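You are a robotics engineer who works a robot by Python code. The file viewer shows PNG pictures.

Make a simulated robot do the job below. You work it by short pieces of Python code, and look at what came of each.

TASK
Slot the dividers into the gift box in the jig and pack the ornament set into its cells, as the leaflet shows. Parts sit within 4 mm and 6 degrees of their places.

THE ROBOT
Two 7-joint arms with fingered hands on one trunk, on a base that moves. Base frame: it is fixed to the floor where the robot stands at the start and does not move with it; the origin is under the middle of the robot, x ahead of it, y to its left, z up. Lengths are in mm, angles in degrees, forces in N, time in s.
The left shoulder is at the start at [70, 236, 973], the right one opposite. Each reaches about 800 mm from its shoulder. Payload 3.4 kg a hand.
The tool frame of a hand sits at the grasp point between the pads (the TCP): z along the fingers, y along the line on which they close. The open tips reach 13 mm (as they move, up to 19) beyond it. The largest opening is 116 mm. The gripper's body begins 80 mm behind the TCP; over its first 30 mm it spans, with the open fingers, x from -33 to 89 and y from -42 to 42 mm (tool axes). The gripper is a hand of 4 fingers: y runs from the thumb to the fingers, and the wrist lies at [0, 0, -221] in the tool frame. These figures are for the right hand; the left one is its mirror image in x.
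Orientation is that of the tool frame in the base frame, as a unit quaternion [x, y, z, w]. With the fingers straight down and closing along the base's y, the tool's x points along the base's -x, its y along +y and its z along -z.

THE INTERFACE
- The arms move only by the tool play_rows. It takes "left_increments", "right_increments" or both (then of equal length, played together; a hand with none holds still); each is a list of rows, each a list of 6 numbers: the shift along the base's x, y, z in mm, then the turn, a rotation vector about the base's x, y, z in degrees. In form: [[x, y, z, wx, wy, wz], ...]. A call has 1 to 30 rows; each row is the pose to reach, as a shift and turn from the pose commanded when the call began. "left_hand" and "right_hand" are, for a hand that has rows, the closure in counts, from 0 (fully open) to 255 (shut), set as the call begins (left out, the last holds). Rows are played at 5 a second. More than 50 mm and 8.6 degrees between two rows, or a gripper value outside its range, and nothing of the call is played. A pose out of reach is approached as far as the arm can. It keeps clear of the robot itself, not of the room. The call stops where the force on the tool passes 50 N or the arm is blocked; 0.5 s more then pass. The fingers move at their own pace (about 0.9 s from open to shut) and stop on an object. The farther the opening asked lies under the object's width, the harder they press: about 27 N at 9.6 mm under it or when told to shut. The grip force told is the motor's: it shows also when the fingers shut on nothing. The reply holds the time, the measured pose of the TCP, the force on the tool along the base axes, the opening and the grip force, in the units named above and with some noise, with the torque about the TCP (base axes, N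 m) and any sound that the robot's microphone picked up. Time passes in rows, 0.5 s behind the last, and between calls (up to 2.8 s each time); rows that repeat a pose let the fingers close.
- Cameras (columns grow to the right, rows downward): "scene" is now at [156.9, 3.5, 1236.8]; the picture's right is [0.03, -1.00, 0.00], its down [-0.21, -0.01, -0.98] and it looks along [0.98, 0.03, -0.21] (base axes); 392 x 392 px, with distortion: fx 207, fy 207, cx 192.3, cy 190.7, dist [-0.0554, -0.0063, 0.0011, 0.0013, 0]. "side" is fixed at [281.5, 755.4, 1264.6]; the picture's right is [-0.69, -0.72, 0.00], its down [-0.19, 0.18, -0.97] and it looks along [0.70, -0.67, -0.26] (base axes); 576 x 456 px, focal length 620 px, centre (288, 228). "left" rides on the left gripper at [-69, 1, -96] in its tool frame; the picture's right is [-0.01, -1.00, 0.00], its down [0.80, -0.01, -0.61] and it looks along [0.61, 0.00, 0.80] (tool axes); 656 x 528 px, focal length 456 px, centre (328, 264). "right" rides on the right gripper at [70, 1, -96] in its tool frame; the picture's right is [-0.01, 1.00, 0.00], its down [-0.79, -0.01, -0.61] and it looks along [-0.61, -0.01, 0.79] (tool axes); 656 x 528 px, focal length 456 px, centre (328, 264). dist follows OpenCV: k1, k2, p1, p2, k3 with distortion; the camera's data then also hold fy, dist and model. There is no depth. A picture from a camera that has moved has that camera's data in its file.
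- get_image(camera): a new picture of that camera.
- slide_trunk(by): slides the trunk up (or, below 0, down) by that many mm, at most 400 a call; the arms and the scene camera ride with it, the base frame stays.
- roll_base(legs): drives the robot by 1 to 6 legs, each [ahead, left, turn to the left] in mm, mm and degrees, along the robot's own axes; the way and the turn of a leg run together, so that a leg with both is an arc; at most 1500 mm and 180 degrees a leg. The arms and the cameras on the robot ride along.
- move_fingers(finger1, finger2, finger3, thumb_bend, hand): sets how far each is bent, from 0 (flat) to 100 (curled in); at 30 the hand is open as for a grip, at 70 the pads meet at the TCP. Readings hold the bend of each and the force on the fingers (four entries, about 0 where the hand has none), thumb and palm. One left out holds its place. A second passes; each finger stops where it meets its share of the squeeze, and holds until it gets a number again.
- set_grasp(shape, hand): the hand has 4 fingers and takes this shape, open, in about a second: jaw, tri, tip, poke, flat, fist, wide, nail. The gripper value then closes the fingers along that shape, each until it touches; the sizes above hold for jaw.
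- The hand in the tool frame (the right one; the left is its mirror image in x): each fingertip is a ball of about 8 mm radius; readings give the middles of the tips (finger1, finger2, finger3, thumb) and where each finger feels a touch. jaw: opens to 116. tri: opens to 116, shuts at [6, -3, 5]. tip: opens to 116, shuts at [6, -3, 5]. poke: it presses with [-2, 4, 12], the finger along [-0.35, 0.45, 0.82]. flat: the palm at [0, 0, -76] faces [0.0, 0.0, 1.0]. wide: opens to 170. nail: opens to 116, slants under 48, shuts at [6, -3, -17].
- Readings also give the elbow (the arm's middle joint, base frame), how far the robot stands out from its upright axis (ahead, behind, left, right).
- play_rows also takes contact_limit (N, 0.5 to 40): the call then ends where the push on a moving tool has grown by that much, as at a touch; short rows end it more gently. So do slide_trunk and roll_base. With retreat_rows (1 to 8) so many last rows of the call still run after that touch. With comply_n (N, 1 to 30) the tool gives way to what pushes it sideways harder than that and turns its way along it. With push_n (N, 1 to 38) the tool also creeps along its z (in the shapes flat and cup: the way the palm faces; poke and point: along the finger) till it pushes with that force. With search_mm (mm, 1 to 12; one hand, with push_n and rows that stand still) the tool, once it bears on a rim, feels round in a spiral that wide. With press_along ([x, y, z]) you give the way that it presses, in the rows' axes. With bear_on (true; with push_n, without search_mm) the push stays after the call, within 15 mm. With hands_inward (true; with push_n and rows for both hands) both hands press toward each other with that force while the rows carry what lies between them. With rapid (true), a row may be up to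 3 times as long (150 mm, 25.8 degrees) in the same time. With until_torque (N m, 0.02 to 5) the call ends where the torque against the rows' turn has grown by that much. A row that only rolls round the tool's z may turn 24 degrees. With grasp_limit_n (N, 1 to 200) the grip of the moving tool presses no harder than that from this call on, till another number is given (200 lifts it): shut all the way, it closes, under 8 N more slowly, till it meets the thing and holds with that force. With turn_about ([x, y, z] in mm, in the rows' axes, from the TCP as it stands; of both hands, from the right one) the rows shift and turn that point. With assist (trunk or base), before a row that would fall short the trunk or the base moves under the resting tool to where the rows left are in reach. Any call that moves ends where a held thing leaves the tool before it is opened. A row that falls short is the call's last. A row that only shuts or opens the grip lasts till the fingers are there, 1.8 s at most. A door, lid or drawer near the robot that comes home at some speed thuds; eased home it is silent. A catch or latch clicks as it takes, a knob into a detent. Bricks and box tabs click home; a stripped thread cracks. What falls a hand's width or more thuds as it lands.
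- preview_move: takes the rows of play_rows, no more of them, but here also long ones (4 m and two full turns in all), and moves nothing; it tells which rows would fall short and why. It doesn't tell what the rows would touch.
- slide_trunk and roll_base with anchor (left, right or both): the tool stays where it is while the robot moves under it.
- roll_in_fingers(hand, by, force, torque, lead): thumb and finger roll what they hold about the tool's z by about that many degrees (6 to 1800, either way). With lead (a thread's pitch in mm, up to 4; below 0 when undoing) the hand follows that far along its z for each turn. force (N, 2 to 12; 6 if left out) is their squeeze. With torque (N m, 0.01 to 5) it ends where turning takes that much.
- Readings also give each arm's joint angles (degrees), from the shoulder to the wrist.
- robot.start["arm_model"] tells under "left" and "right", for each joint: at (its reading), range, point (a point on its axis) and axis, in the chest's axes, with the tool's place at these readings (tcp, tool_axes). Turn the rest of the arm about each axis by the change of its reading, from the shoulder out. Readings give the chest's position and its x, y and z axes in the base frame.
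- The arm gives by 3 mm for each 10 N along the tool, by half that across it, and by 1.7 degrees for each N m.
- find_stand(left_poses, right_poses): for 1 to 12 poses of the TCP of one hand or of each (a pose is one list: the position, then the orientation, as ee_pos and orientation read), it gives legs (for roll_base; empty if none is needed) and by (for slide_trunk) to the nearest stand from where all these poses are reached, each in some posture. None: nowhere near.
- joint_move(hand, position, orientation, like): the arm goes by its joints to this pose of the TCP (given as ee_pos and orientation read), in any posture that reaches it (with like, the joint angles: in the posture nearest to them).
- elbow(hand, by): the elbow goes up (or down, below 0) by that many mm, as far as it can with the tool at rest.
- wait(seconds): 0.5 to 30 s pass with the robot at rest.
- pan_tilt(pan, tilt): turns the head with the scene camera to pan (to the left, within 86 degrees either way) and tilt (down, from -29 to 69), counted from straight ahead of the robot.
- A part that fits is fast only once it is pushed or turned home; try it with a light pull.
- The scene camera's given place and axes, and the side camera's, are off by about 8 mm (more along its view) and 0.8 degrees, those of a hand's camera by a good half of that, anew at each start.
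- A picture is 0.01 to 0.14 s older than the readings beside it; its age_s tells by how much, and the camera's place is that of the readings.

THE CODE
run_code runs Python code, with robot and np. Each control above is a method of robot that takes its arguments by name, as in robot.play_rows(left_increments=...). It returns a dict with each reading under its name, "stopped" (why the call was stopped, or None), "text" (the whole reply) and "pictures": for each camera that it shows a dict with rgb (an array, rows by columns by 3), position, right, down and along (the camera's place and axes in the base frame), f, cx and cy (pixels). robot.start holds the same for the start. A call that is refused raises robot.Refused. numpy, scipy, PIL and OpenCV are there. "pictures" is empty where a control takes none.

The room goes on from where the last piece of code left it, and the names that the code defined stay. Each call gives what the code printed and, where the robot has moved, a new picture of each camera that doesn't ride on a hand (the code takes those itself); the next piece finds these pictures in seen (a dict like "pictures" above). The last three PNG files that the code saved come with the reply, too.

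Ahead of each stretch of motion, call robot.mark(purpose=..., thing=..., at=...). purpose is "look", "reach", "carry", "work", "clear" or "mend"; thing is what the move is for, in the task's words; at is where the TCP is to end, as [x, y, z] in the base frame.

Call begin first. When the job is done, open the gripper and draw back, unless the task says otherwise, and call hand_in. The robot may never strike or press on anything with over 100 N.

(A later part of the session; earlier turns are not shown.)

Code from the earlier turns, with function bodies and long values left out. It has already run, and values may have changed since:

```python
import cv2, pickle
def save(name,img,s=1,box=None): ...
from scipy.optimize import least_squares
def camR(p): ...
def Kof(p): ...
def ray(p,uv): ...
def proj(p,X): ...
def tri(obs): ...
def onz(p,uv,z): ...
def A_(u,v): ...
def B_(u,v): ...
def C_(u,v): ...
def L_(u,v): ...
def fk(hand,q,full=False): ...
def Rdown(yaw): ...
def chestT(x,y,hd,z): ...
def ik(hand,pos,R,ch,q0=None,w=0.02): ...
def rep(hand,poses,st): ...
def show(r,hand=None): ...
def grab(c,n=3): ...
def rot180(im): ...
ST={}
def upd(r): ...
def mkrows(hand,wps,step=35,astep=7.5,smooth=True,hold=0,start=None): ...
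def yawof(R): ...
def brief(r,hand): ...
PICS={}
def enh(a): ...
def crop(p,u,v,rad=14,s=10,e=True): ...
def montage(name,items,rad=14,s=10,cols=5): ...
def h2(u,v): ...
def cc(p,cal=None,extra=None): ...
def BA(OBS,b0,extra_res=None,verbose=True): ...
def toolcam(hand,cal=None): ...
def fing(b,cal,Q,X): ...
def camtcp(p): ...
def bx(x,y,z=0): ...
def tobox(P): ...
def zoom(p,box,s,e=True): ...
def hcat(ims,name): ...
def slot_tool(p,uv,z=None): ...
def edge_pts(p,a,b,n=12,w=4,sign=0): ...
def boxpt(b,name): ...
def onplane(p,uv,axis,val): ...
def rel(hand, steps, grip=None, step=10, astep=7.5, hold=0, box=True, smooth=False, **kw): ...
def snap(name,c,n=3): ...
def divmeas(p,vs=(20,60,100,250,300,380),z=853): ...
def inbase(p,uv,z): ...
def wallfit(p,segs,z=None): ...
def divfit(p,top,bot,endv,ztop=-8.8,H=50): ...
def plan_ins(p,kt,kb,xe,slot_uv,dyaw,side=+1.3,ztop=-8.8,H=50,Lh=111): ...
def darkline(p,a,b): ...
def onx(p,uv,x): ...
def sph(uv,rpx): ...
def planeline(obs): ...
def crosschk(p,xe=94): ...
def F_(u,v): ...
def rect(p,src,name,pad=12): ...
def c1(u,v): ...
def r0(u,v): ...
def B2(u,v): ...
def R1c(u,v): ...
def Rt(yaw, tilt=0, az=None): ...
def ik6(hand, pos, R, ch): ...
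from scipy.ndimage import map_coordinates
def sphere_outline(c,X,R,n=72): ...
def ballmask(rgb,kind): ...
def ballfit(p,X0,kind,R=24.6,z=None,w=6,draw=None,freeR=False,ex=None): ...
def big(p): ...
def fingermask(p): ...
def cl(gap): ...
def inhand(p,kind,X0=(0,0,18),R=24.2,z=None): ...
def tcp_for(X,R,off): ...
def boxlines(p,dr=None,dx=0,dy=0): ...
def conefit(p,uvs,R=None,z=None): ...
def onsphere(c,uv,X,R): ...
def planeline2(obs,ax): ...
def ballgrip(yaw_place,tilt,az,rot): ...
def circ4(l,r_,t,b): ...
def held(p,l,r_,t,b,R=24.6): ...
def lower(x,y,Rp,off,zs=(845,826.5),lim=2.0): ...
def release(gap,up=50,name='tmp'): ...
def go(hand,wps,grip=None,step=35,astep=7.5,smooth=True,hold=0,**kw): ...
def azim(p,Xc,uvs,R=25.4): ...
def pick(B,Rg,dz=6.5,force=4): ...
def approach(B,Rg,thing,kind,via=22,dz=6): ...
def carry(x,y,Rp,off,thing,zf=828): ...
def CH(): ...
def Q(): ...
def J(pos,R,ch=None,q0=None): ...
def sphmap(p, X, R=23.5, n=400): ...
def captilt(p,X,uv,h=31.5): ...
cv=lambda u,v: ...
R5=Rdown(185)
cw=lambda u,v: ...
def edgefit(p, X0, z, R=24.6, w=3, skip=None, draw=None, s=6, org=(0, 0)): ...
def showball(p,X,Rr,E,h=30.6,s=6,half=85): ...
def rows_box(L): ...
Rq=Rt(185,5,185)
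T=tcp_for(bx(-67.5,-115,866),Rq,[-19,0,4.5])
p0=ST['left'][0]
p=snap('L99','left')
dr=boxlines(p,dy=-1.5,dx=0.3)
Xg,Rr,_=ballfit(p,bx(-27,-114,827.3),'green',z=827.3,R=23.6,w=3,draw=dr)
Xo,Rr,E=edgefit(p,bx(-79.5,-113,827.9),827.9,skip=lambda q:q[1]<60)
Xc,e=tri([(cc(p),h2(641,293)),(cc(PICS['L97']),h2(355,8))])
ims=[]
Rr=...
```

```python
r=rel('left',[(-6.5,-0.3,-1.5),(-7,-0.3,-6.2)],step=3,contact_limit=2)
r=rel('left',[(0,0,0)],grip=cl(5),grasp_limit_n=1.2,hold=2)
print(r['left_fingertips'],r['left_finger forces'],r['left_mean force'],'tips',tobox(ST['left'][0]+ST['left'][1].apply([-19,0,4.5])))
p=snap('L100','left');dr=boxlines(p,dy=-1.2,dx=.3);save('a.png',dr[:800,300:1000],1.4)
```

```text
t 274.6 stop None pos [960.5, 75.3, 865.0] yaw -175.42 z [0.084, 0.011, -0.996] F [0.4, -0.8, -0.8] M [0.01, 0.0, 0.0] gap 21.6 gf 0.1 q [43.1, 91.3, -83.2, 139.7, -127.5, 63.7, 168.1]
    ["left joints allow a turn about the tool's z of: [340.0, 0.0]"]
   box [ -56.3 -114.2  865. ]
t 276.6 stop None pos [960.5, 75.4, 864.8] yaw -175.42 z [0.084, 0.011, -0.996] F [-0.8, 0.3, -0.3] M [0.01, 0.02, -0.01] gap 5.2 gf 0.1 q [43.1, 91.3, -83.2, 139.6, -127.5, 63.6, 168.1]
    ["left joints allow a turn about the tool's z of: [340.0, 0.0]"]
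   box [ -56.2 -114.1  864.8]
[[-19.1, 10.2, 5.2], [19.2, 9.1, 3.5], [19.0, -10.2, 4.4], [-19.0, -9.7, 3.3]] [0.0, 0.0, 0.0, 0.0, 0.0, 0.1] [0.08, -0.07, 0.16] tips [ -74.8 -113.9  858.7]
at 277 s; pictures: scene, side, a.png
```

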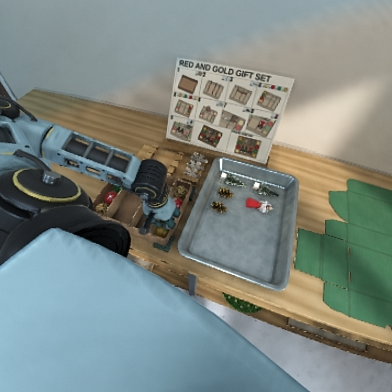

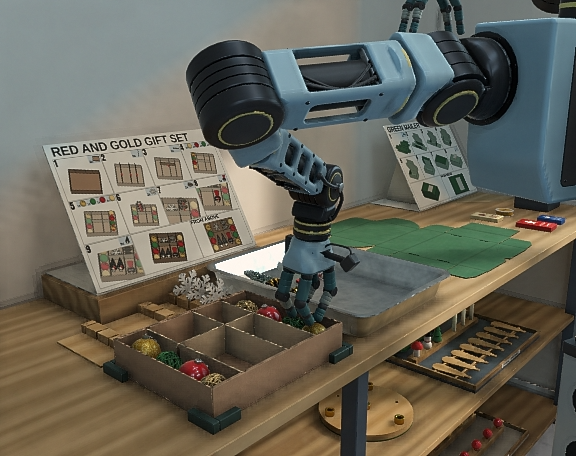

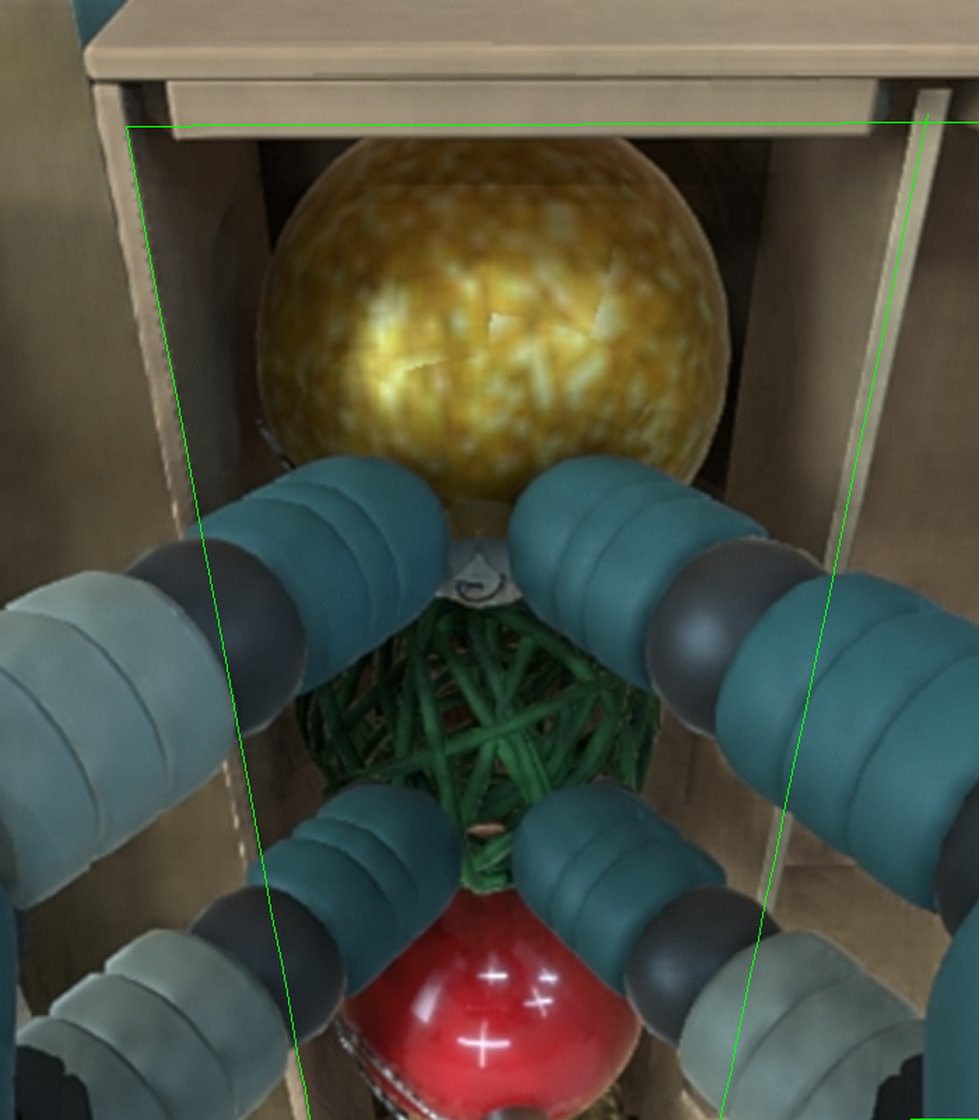

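```python
r=upd(robot.play_rows(left_increments=rows_box([(0,0,.3),(0,-.5,.6),(3,-1,.8),(9,-1.2,.8),(15,-1.2,.5)]),left_hand=cl(18)))
r=rel('left',[(0,0,0)],grip=cl(1),grasp_limit_n=3,hold=1)
print(r['left_fingertips'],r['left_finger forces'],'tips',tobox(ST['left'][0]+ST['left'][1].apply([-19,0,4.5])))
p=snap('L101','left');dr=boxlines(p,dy=-1.2,dx=.3);save('a.png',dr[:800,300:1000],1.4)
Xo,Rr,E=edgefit(p,bx(-78,-114,827.9),827.9);print(tobox(Xo),Rr)
```

```text
t 280.3 stop None pos [975.4, 75.2, 865.7] yaw -175.42 z [0.084, 0.011, -0.996] F [0.4, 0.7, 0.2] M [-0.02, -0.02, 0.0] gap 0.0 gf 3.0 q [44.1, 89.9, -81.8, 136.9, -124.8, 64.3, 165.7]
    ["left joints allow a turn about the tool's z of: [330.0, 0.0]"]
   box [ -41.4 -115.6  865.7]
[[-19.9, 7.0, 4.8], [19.3, 6.8, 4.9], [19.2, -5.1, 5.3], [-19.1, -5.2, 5.5]] [0.1, 0.0, 0.0, 0.0, 0.0, 0.0] tips [ -60.  -115.4  859.6]
[ -76.9 -114.9  827.9] 24.77199986675246
at 280 s; pictures: scene, side, a.png
```

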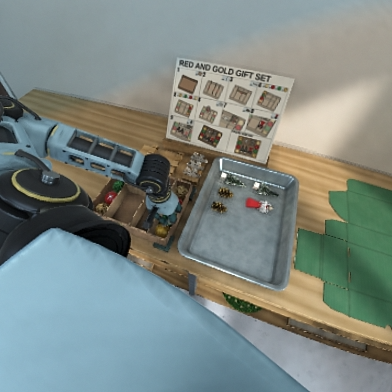

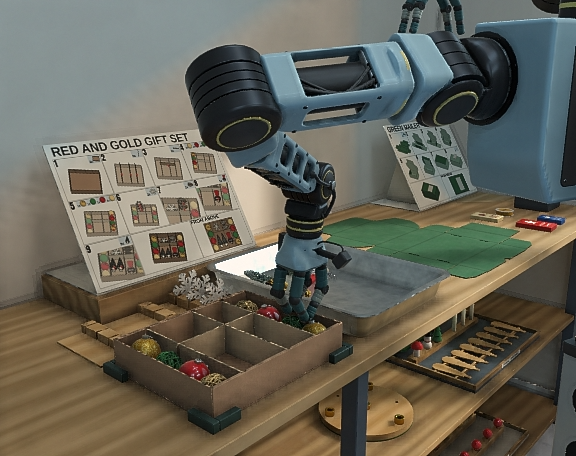

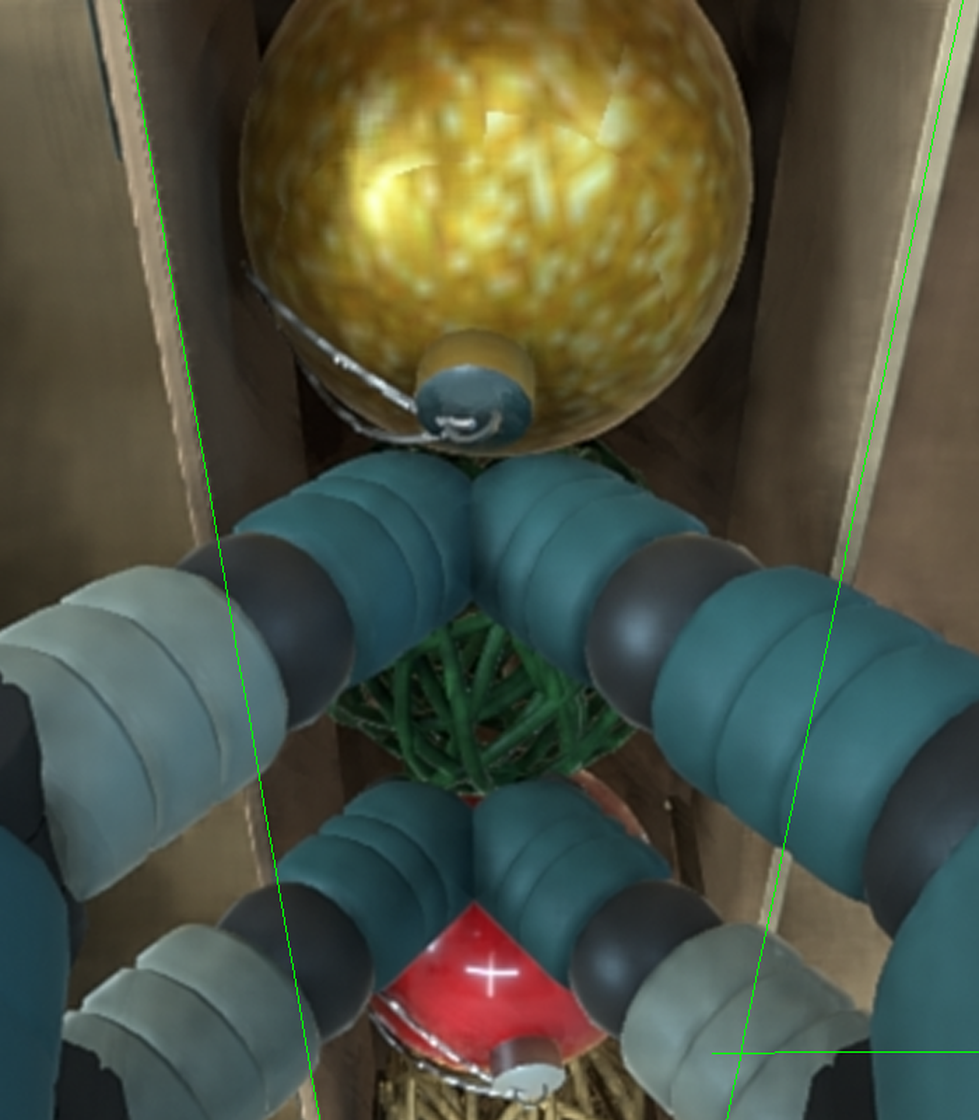

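```python
print(captilt(p,Xo,(300+473/1.4,405/1.4),30.6))
r=rel('left',[(-1.5,0,-0.8),(-11,3,-0.6)],step=1.4,hold=2)
print(r['left_finger forces'],'tips',tobox(ST['left'][0]+ST['left'][1].apply([-19,0,4.5])))
p=snap('L102','left');dr=boxlines(p,dy=-1.2,dx=.3);save('a.png',dr[:800,300:1000],1.4)
Xo,Rr,E=edgefit(p,bx(-81.5,-113,827.9),827.9,skip=lambda q:q[1]<60);print(tobox(Xo),Rr)
```

```text
[12.9 -4. ]
t 282.6 stop None pos [964.4, 76.1, 866.5] yaw -175.42 z [0.084, 0.011, -0.996] F [0.2, 0.3, 0.0] M [0.01, 0.02, 0.02] gap 0.0 gf 3.2 q [43.0, 91.4, -82.6, 138.9, -126.7, 63.4, 167.1]
    ["left joints allow a turn about the tool's z of: [340.0, 0.0]"]
   box [ -52.3 -113.7  866.5]
[0.0, 0.1, 0.1, 0.1, 0.0, 0.1] tips [ -70.9 -113.5  860.4]
[ -83.7 -112.7  827.9] 24.932966674398106
at 283 s; pictures: scene, side, a.png
```

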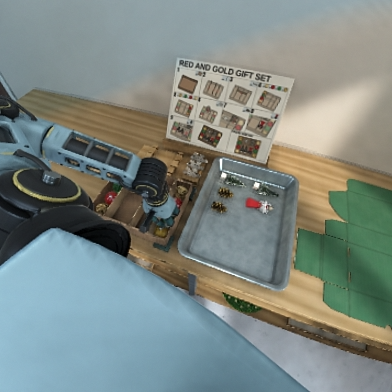

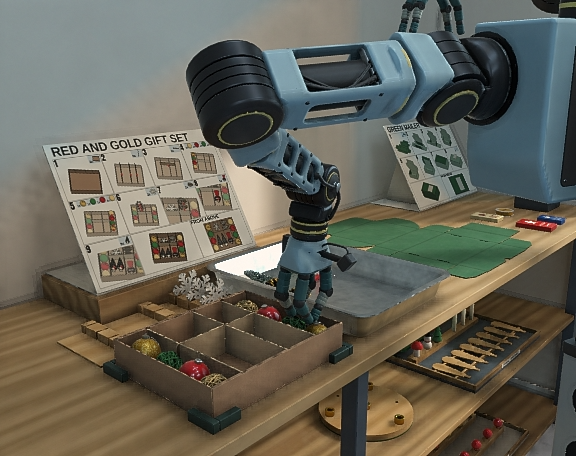

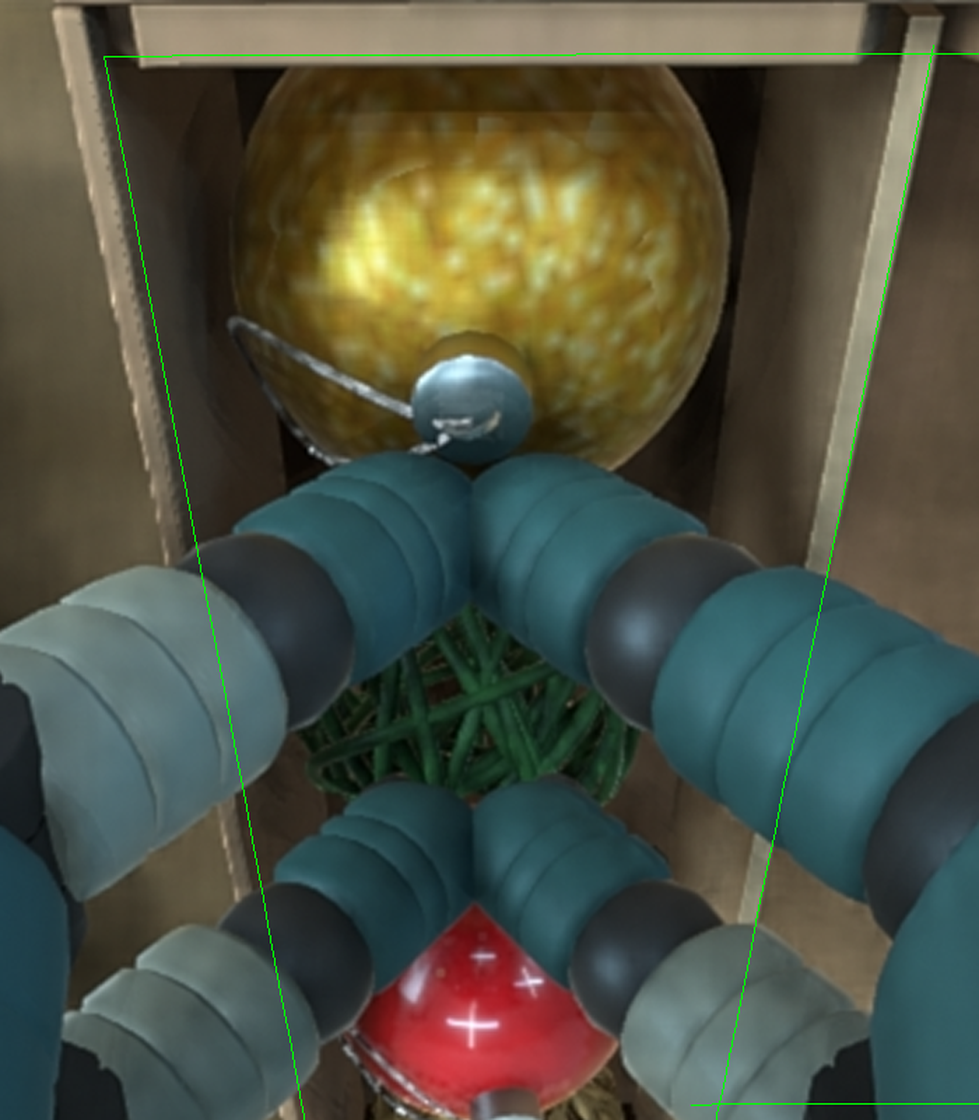

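```python
print(captilt(p,Xo,(300+472/1.4,410/1.4),30.6),captilt(p,bx(-82.4,-112.7,827.9),(300+472/1.4,410/1.4),30.6))
robot.mark(purpose='clear',thing='gold bauble',at=list(ST['left'][0]+[6,0,14]))
p0,R0=ST['left']
r=go('left',[(p0+[2,0,1.5],R0,1.5),(p0+[8,0.5,14],Rt(185,3,185),8)],smooth=False,grip=cl(20))
p=snap('L103','left');dr=boxlines(p,dy=-2,dx=.3)
Xo,Rr,E=edgefit(p,bx(-82,-112.7,827.9),827.9,skip=lambda q:q[1]<30);print(tobox(Xo),Rr);im,o=showball(p,Xo,Rr,E,s=4,half=110);print(o);save('b.png',im)
Xr,Rr,E=edgefit(p,bx(27.6,-115.3,828),828);print(tobox(Xr),Rr)
save('a.png',dr)
```

```text
[ 3.8 -4.8] [ 1.3 -4.8]
t 283.9 stop None pos [972.7, 77.4, 880.4] yaw -175.18 z [0.052, 0.004, -0.999] F [-0.4, 0.1, -0.5] M [0.0, 0.0, -0.01] gap 18.1 gf 0.1 q [45.0, 92.1, -80.0, 138.1, -119.8, 65.4, 163.1]
    ["left joints allow a turn about the tool's z of: [330.0, 0.0]"]
[ -83.  -114.1  827.9] 24.730518505766653
(210, 0)
[  28.3 -114.9  828. ] 24.768716626341487
at 284 s; pictures: scene, side, b.png, a.png
```

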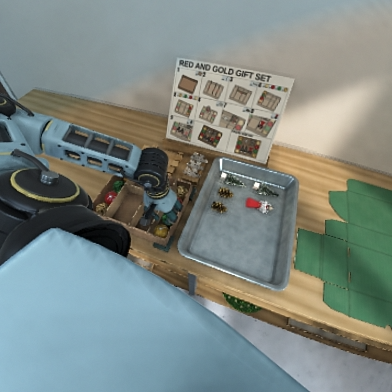

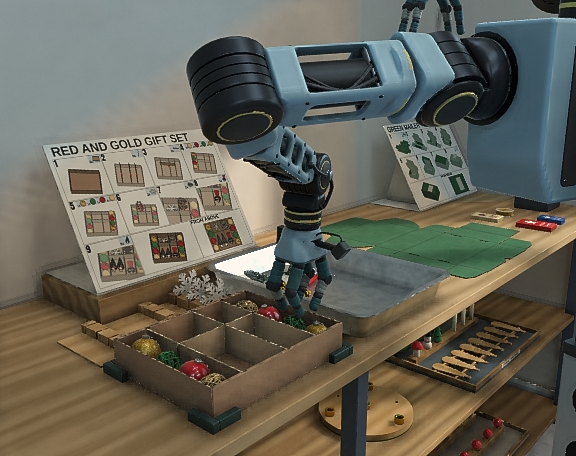

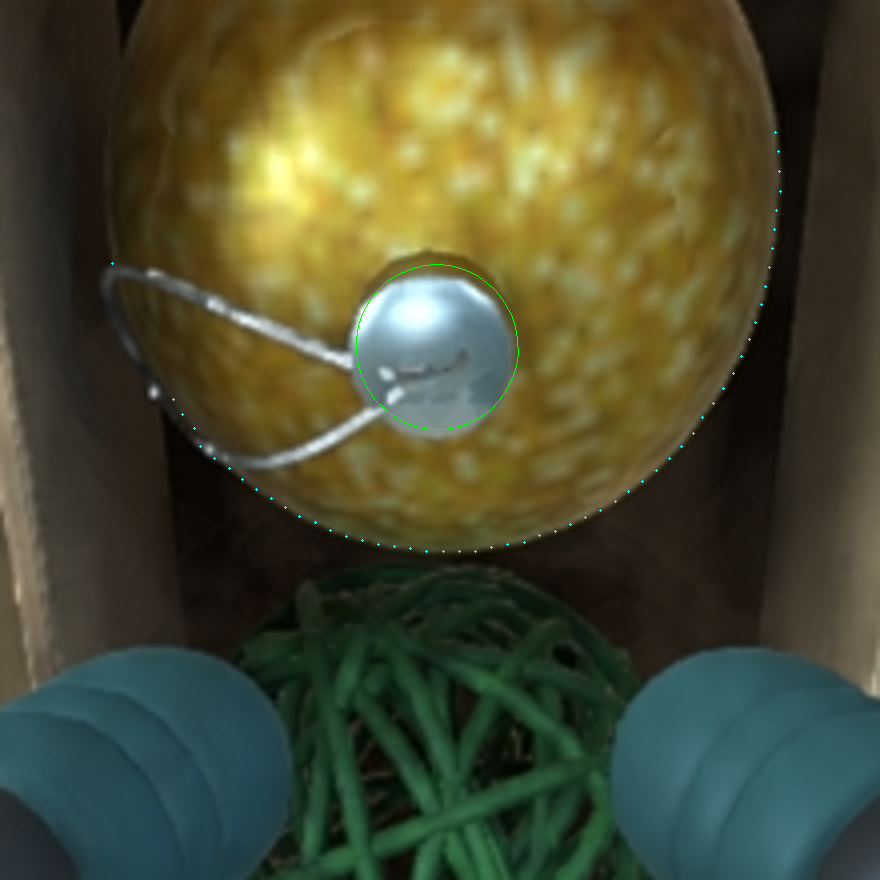

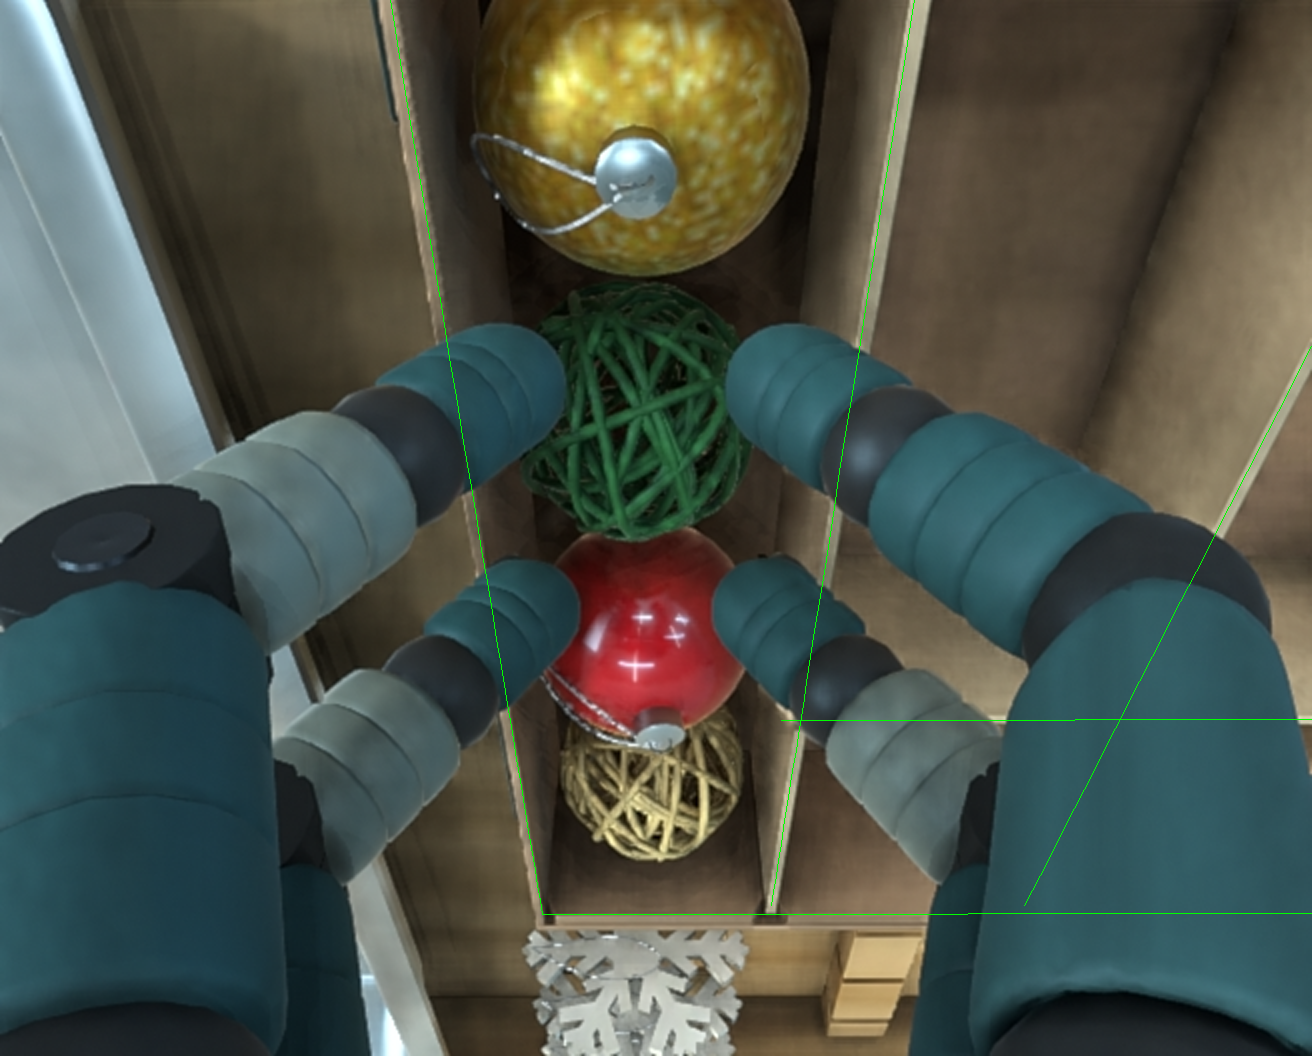

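```python
ims=[]
for n,g,uv in [('L92',(34.5,-112),(646,559)),('L93',(34.5,-112),(300+484/1.4,100+699/1.4)),('L94',(29.4,-113),(300+479/1.4,100+719/1.4)),('L103',(28.3,-115),(659,736))]:
    pp=PICS[n];X,Rr,E=edgefit(pp,bx(*g,828),828);im,o=showball(pp,X,Rr,E,s=2,half=85);ims.append(im);print(n,tobox(X),Rr,captilt(pp,X,uv,30.6))
save('a.png',np.hstack(ims))
```

```text
L92 [  35.  -112.3  828. ] 24.953134439274077 [13.4  6.4]
L93 [  33.6 -112.4  828. ] 24.667199355749283 [12.4  5.8]
L94 [  29.2 -112.2  828. ] 24.60231277157819 [4.5 2. ]
L103 [  28.3 -114.9  828. ] 24.77128137116585 [1.1 6.4]
at 284 s; pictures: a.png
```

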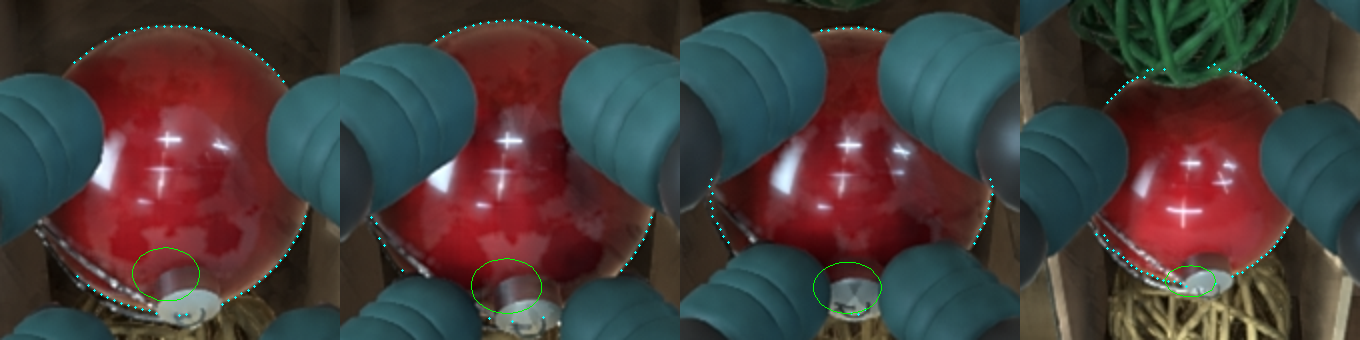

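```python
T=tcp_for(bx(28.9,-112,872),R5,[-19,30,4.5])
robot.mark(purpose='mend',thing='red bauble',at=list(T-[0,0,5.5]))
p0=ST['left'][0]
r=go('left',[(p0*.7+T*.3+[0,0,6],R5,22),(p0*.12+T*.88+[0,0,7],R5,26),(T,R5,10)],grip=cl(44))
p=snap('L104','left');dr=boxlines(p,dy=-1.5,dx=.3)
Xr,Rr,E=edgefit(p,bx(28,-115,828),828);print(tobox(Xr),Rr,r['left_fingertips'],'tip',tobox(ST['left'][0]+ST['left'][1].apply([-19,30,4.5])))
cv2.polylines(dr,[np.int32(sphere_outline(cc(p),Xr,Rr)*2+1)],True,(0,255,255),1);save('a.png',dr)
```

```text
t 285.6 stop None pos [1060.8, 117.6, 876.0] yaw -174.84 z [0.002, -0.004, -1.0] F [-0.4, -0.2, 0.0] M [0.02, -0.02, -0.02] gap 42.3 gf 0.1 q [48.5, 85.5, -74.7, 116.1, -105.1, 67.9, 143.4]
    ["left joints allow a turn about the tool's z of: [310.0, -20.0]"]
[  28.8 -115.   828. ] 24.68808514410062 [[-19.1, 29.6, 5.4], [19.0, 30.0, 4.6], [19.8, -30.4, 4.8], [-18.3, -29.8, 4.4]] tip [  28.8 -112.1  871.7]
at 286 s; pictures: scene, side, a.png
```

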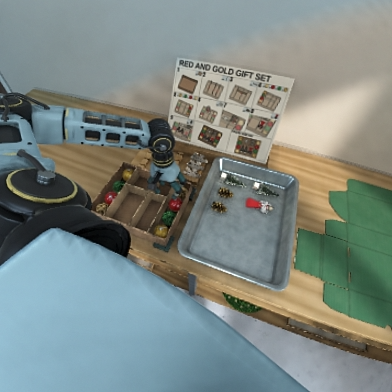

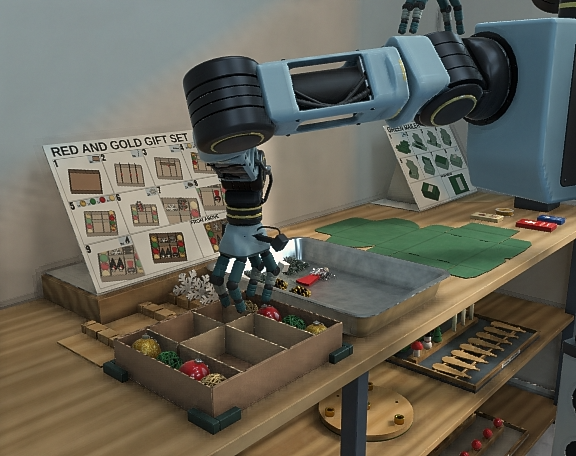

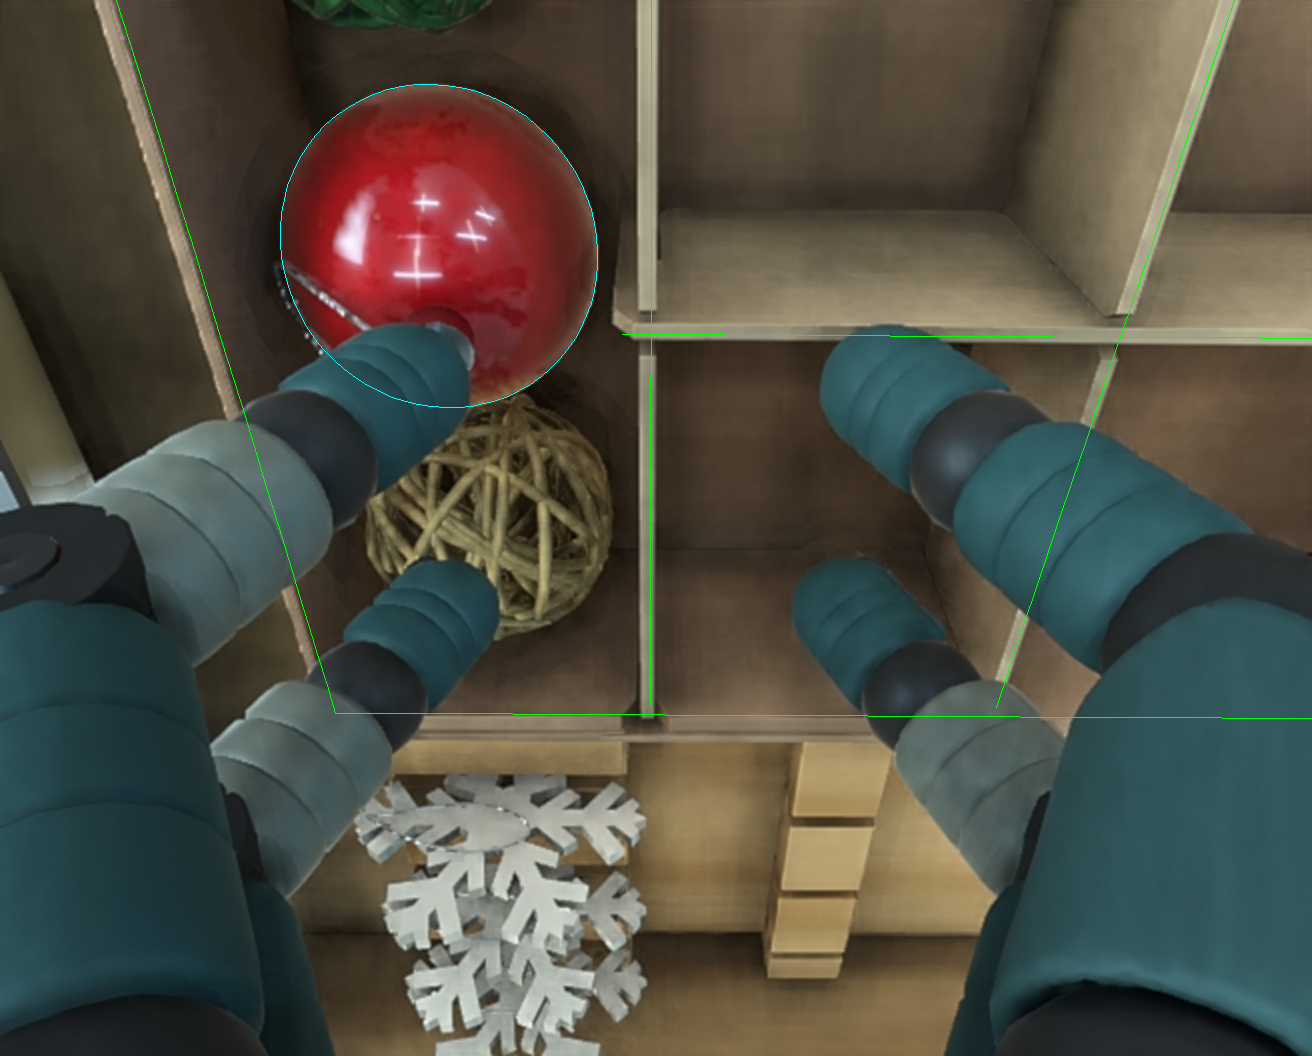

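```python
r=rel('left',[(0.4,0,-7)],step=1.6,contact_limit=1.2)
print(r['left_finger forces'],'tip',tobox(ST['left'][0]+ST['left'][1].apply([-19,30,4.5])))
p=snap('L105','left');Xr,Rr,E=edgefit(p,bx(28,-115,828),828);print(tobox(Xr),Rr);im,o=showball(p,Xr,Rr,E,s=4,half=100);save('a.png',im)
```

```text
t 287.2 stop stopped in row 5 (left hand): the force on the tool changed by as much as was asked; the commanded pose now lies on the row's line, as far along as the tool got pos [1061.9, 117.7, 873.0] yaw -174.84 z [0.004, -0.004, -1.0] F [-0.4, -0.1, 0.0] M [-0.03, 0.0, 0.03] gap 42.5 gf 0.1 q [48.1, 85.1, -74.8, 115.6, -105.5, 67.4, 143.5]
    ["left joints allow a turn about the tool's z of: [310.0, -20.0]", "stopped in row 5 (left hand): the force on the tool changed by as much as was asked; the commanded pose now lies on the row's line, as far along as the tool got"]
   box [ 48.5 -80.8 873. ]
[0.0, 0.1, 0.0, 0.0, 0.0, 0.0] tip [  29.6 -110.9  868.6]
[  29.6 -114.9  828. ] 24.754423583356278
at 287 s; pictures: scene, side, a.png
```

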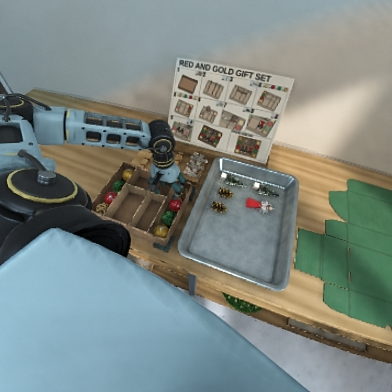

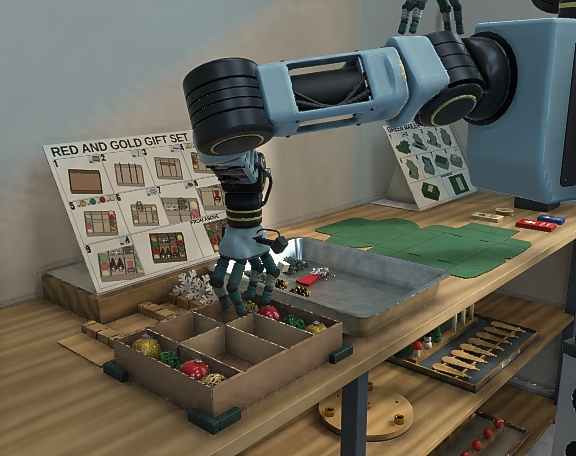

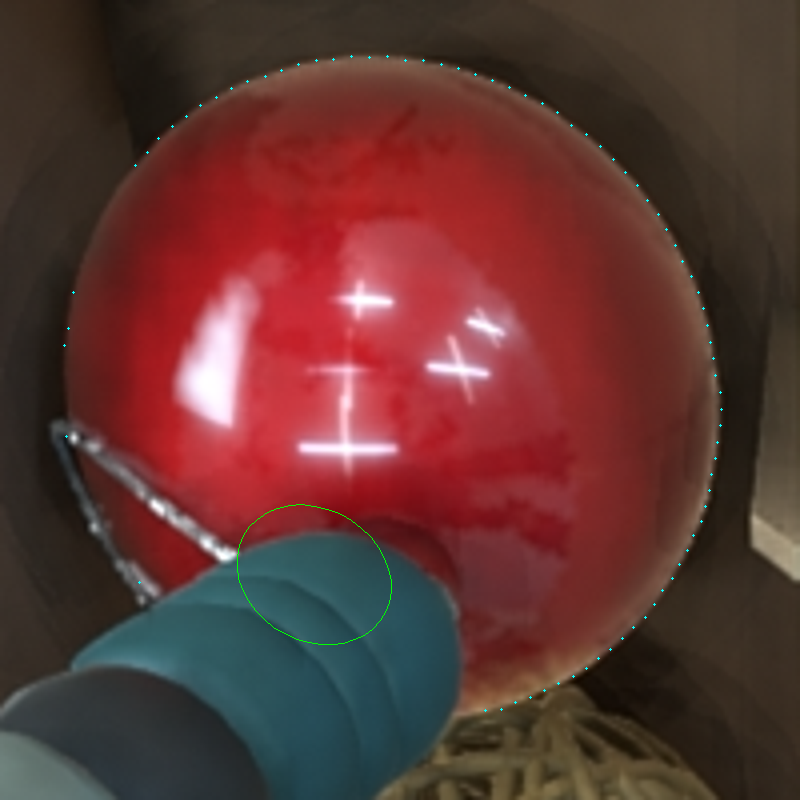

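```python
L=[(0,-.3,0)]*5+[(-.8*s,-.3-11.7*s,0) for s in np.linspace(0,1,9)[1:]]+[(-.8,-12,0)]*2
r=upd(robot.play_rows(left_increments=rows_box(L),push_n=2));brief(r,'left')
print(r['left_finger forces'],r.get('left_mean force'),r.get('left_touch'),'tip',tobox(ST['left'][0]+ST['left'][1].apply([-19,30,4.5])))
p=snap('L106','left');Xr,Rr,E=edgefit(p,bx(29,-117.5,828),828);print(tobox(Xr),Rr);im,o=showball(p,Xr,Rr,E,s=4,half=100);save('b.png',im);save('a.png',boxlines(p,dy=-2))
```

```text
t 290.4 stop None pos [1062.2, 105.6, 869.9] yaw -174.84 z [0.004, -0.002, -1.0] F [0.0, 0.5, -0.5] M [-0.01, -0.04, 0.02] gap 42.8 gf 0.0 q [47.9, 83.1, -74.7, 115.8, -107.0, 68.2, 145.7]
    ["left joints allow a turn about the tool's z of: [310.0, -20.0]"]
[0.0, 0.0, 0.0, 0.1, 0.1, 0.0] [-0.03, 0.27, -0.35] None tip [  28.8 -122.9  865.4]
[  29.3 -117.3  828. ] 24.465099845493775
at 290 s; pictures: scene, side, b.png, a.png
```

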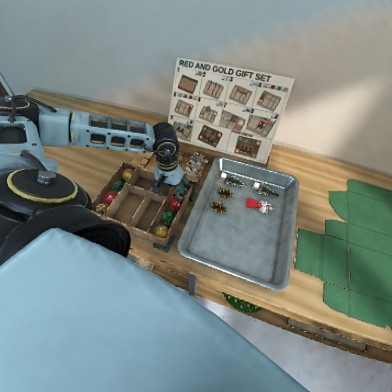

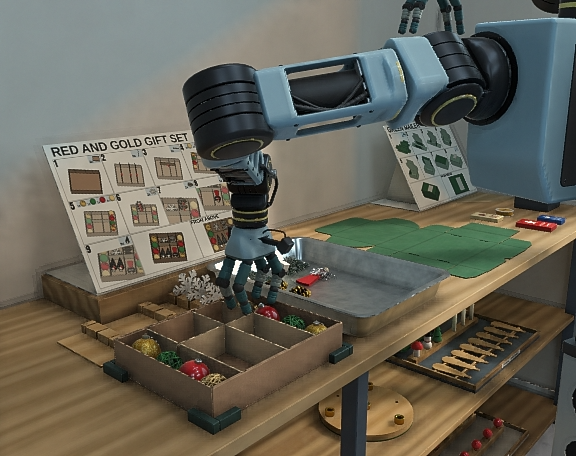

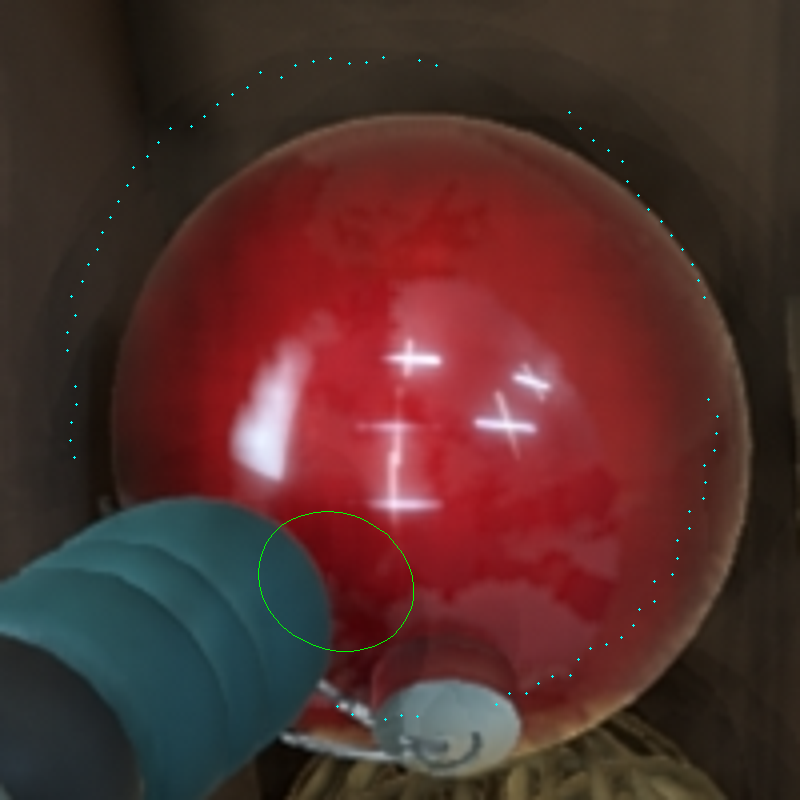

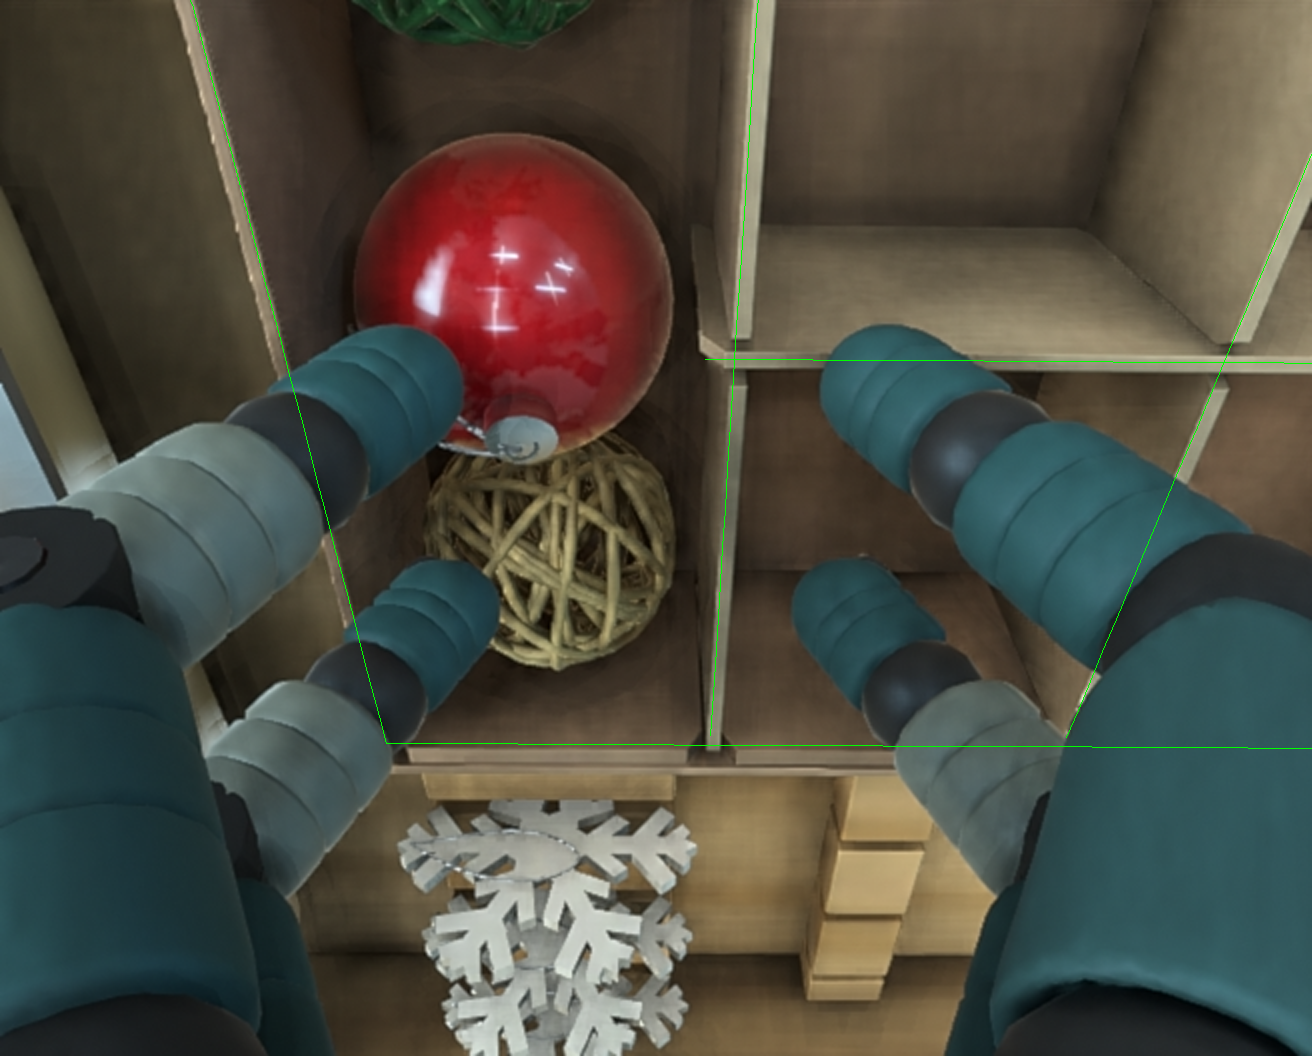

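```python
Xr,Rr,E=edgefit(p,bx(33.6,-114,828),828);print(tobox(Xr),Rr,captilt(p,Xr,(520,440),30.6))
Xc=onsphere(cc(p),h2(520,440),Xr,30.6);print(tobox(Xc))
Xs,Rr,_=ballfit(p,bx(82,-112.5,827.6),'gold',z=827.6,R=24,w=3,ex=fingermask(p));print(tobox(Xs))
def boxoff(p,draw=None):
    # offset of the box (dx,dy,dyaw) from the bright top edges of the dividers
    c=cc(p);g=cv2.GaussianBlur(p['rgb'].astype(np.float32).sum(2),(0,0),.6);ex=fingermask(p);out=[]
    segs=[('y',81,-100,100),('y',-13.4,-100,100),('y',-80,-100,100),('x',30.8,-75,76)]
    for ax,v,a,b in segs:
        for s in np.arange(a,b,6.):
            if ax=='y' and abs(s-31)<7:continue
            if ax=='x' and abs(s+14)<7:continue
            ts=np.arange(-6,6.01,.2);P=np.array([bx(s,v+t,852.7) if ax=='y' else bx(v+t,s,852.7) for t in ts])
            if ((P-c['position'])@c['along']).min()<30:continue
            uv=proj(c,P)
            if uv.min()<2 or uv[:,0].max()>653 or uv[:,1].max()>525 or ex[np.int32(uv[:,1]),np.int32(uv[:,0])].any():continue
            f=map_coordinates(g,[uv[:,1],uv[:,0]],order=1);k=np.r_[-np.ones(4),np.zeros(1),np.ones(11)*8/11,np.zeros(1),-np.ones(4)]
            sc=np.convolve(f,k,'valid')/8;i=np.argmax(sc)
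            if sc[i]>25:out.append((ax,v,s,ts[i+10],sc[i]))
    A=[];bb=[]
    for ax,v,s,t,w in out:
        A.append([0,1,s*np.pi/180] if ax=='y' else [1,0,-s*np.pi/180]);bb.append(t)
    if len(A)<4:return None
    A=np.array(A);bb=np.array(bb);sol=least_squares(lambda q:np.r_[A@q-bb,.02*q[0],.02*q[1],2*q[2]],[0,-1.5,0],loss='cauchy',f_scale=.4)
    return sol.x,int((A[:,1]==1).sum()),int((A[:,0]==1).sum())
for n in ['L96','L97','L98','L99','L103','L104','L106']:print(n,boxoff(PICS[n]))
```

```text
[  33.5 -114.8  828. ] 24.82708676998342 [14.1  6.7]
[  40.9 -111.4  857.5]
[  80.5 -112.3  827.6]
L96 (array([ 0.7, -1.3, -0.2]), 32, 4)
L97 (array([ 0.3, -1.8, -0.1]), 30, 6)
L98 (array([ 1. , -1.6, -0. ]), 31, 5)
L99 (array([ 0. , -0.9, -0.1]), 20, 0)
L103 (array([-3.1, -1.6, -0.1]), 22, 1)
L104 (array([-0. , -2. , -0.1]), 25, 7)
L106 (array([ 0.2, -1.4, -0. ]), 19, 5)
at 290 s; pictures: none, as the robot has not moved
```

```python
T=tcp_for(bx(55.5,-111.4,859.3),R5,[19,0,4.5])
robot.mark(purpose='mend',thing='red bauble',at=list(T+[-17,-5,0]))
p0=ST['left'][0]
r=go('left',[(p0+[0,0,7],R5,6),(T+[0,0,13],R5,9),(T+[0,0,6],R5,4),(T+[0,0,1],R5,3)],grip=cl(1),grasp_limit_n=3,smooth=False,hold=1)
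p=snap('L107','left');print(r['left_fingertips'],'tips',tobox(ST['left'][0]+ST['left'][1].apply([19,0,4.5])),boxoff(p))
dr=boxlines(p,dy=-1.5,dx=0.3);save('a.png',dr[100:900,300:1000],1.4)
```

```text
t 292.6 stop None pos [1051.7, 86.3, 863.0] yaw -175.07 z [0.0, -0.004, -1.0] F [0.6, -1.0, 0.4] M [0.0, -0.03, -0.02] gap 0.1 gf 3.4 q [47.1, 81.0, -74.9, 117.6, -109.3, 68.9, 149.4]
    ["left joints allow a turn about the tool's z of: [320.0, -20.0]"]
[[-19.4, 8.5, 4.2], [19.0, 8.2, 4.6], [18.9, -5.2, 6.1], [-18.1, -4.0, 3.8]] tips [  54.9 -111.6  859.6] (array([ 0.4, -0.6,  0. ]), 14, 5)
at 293 s; pictures: scene, side, a.png
```

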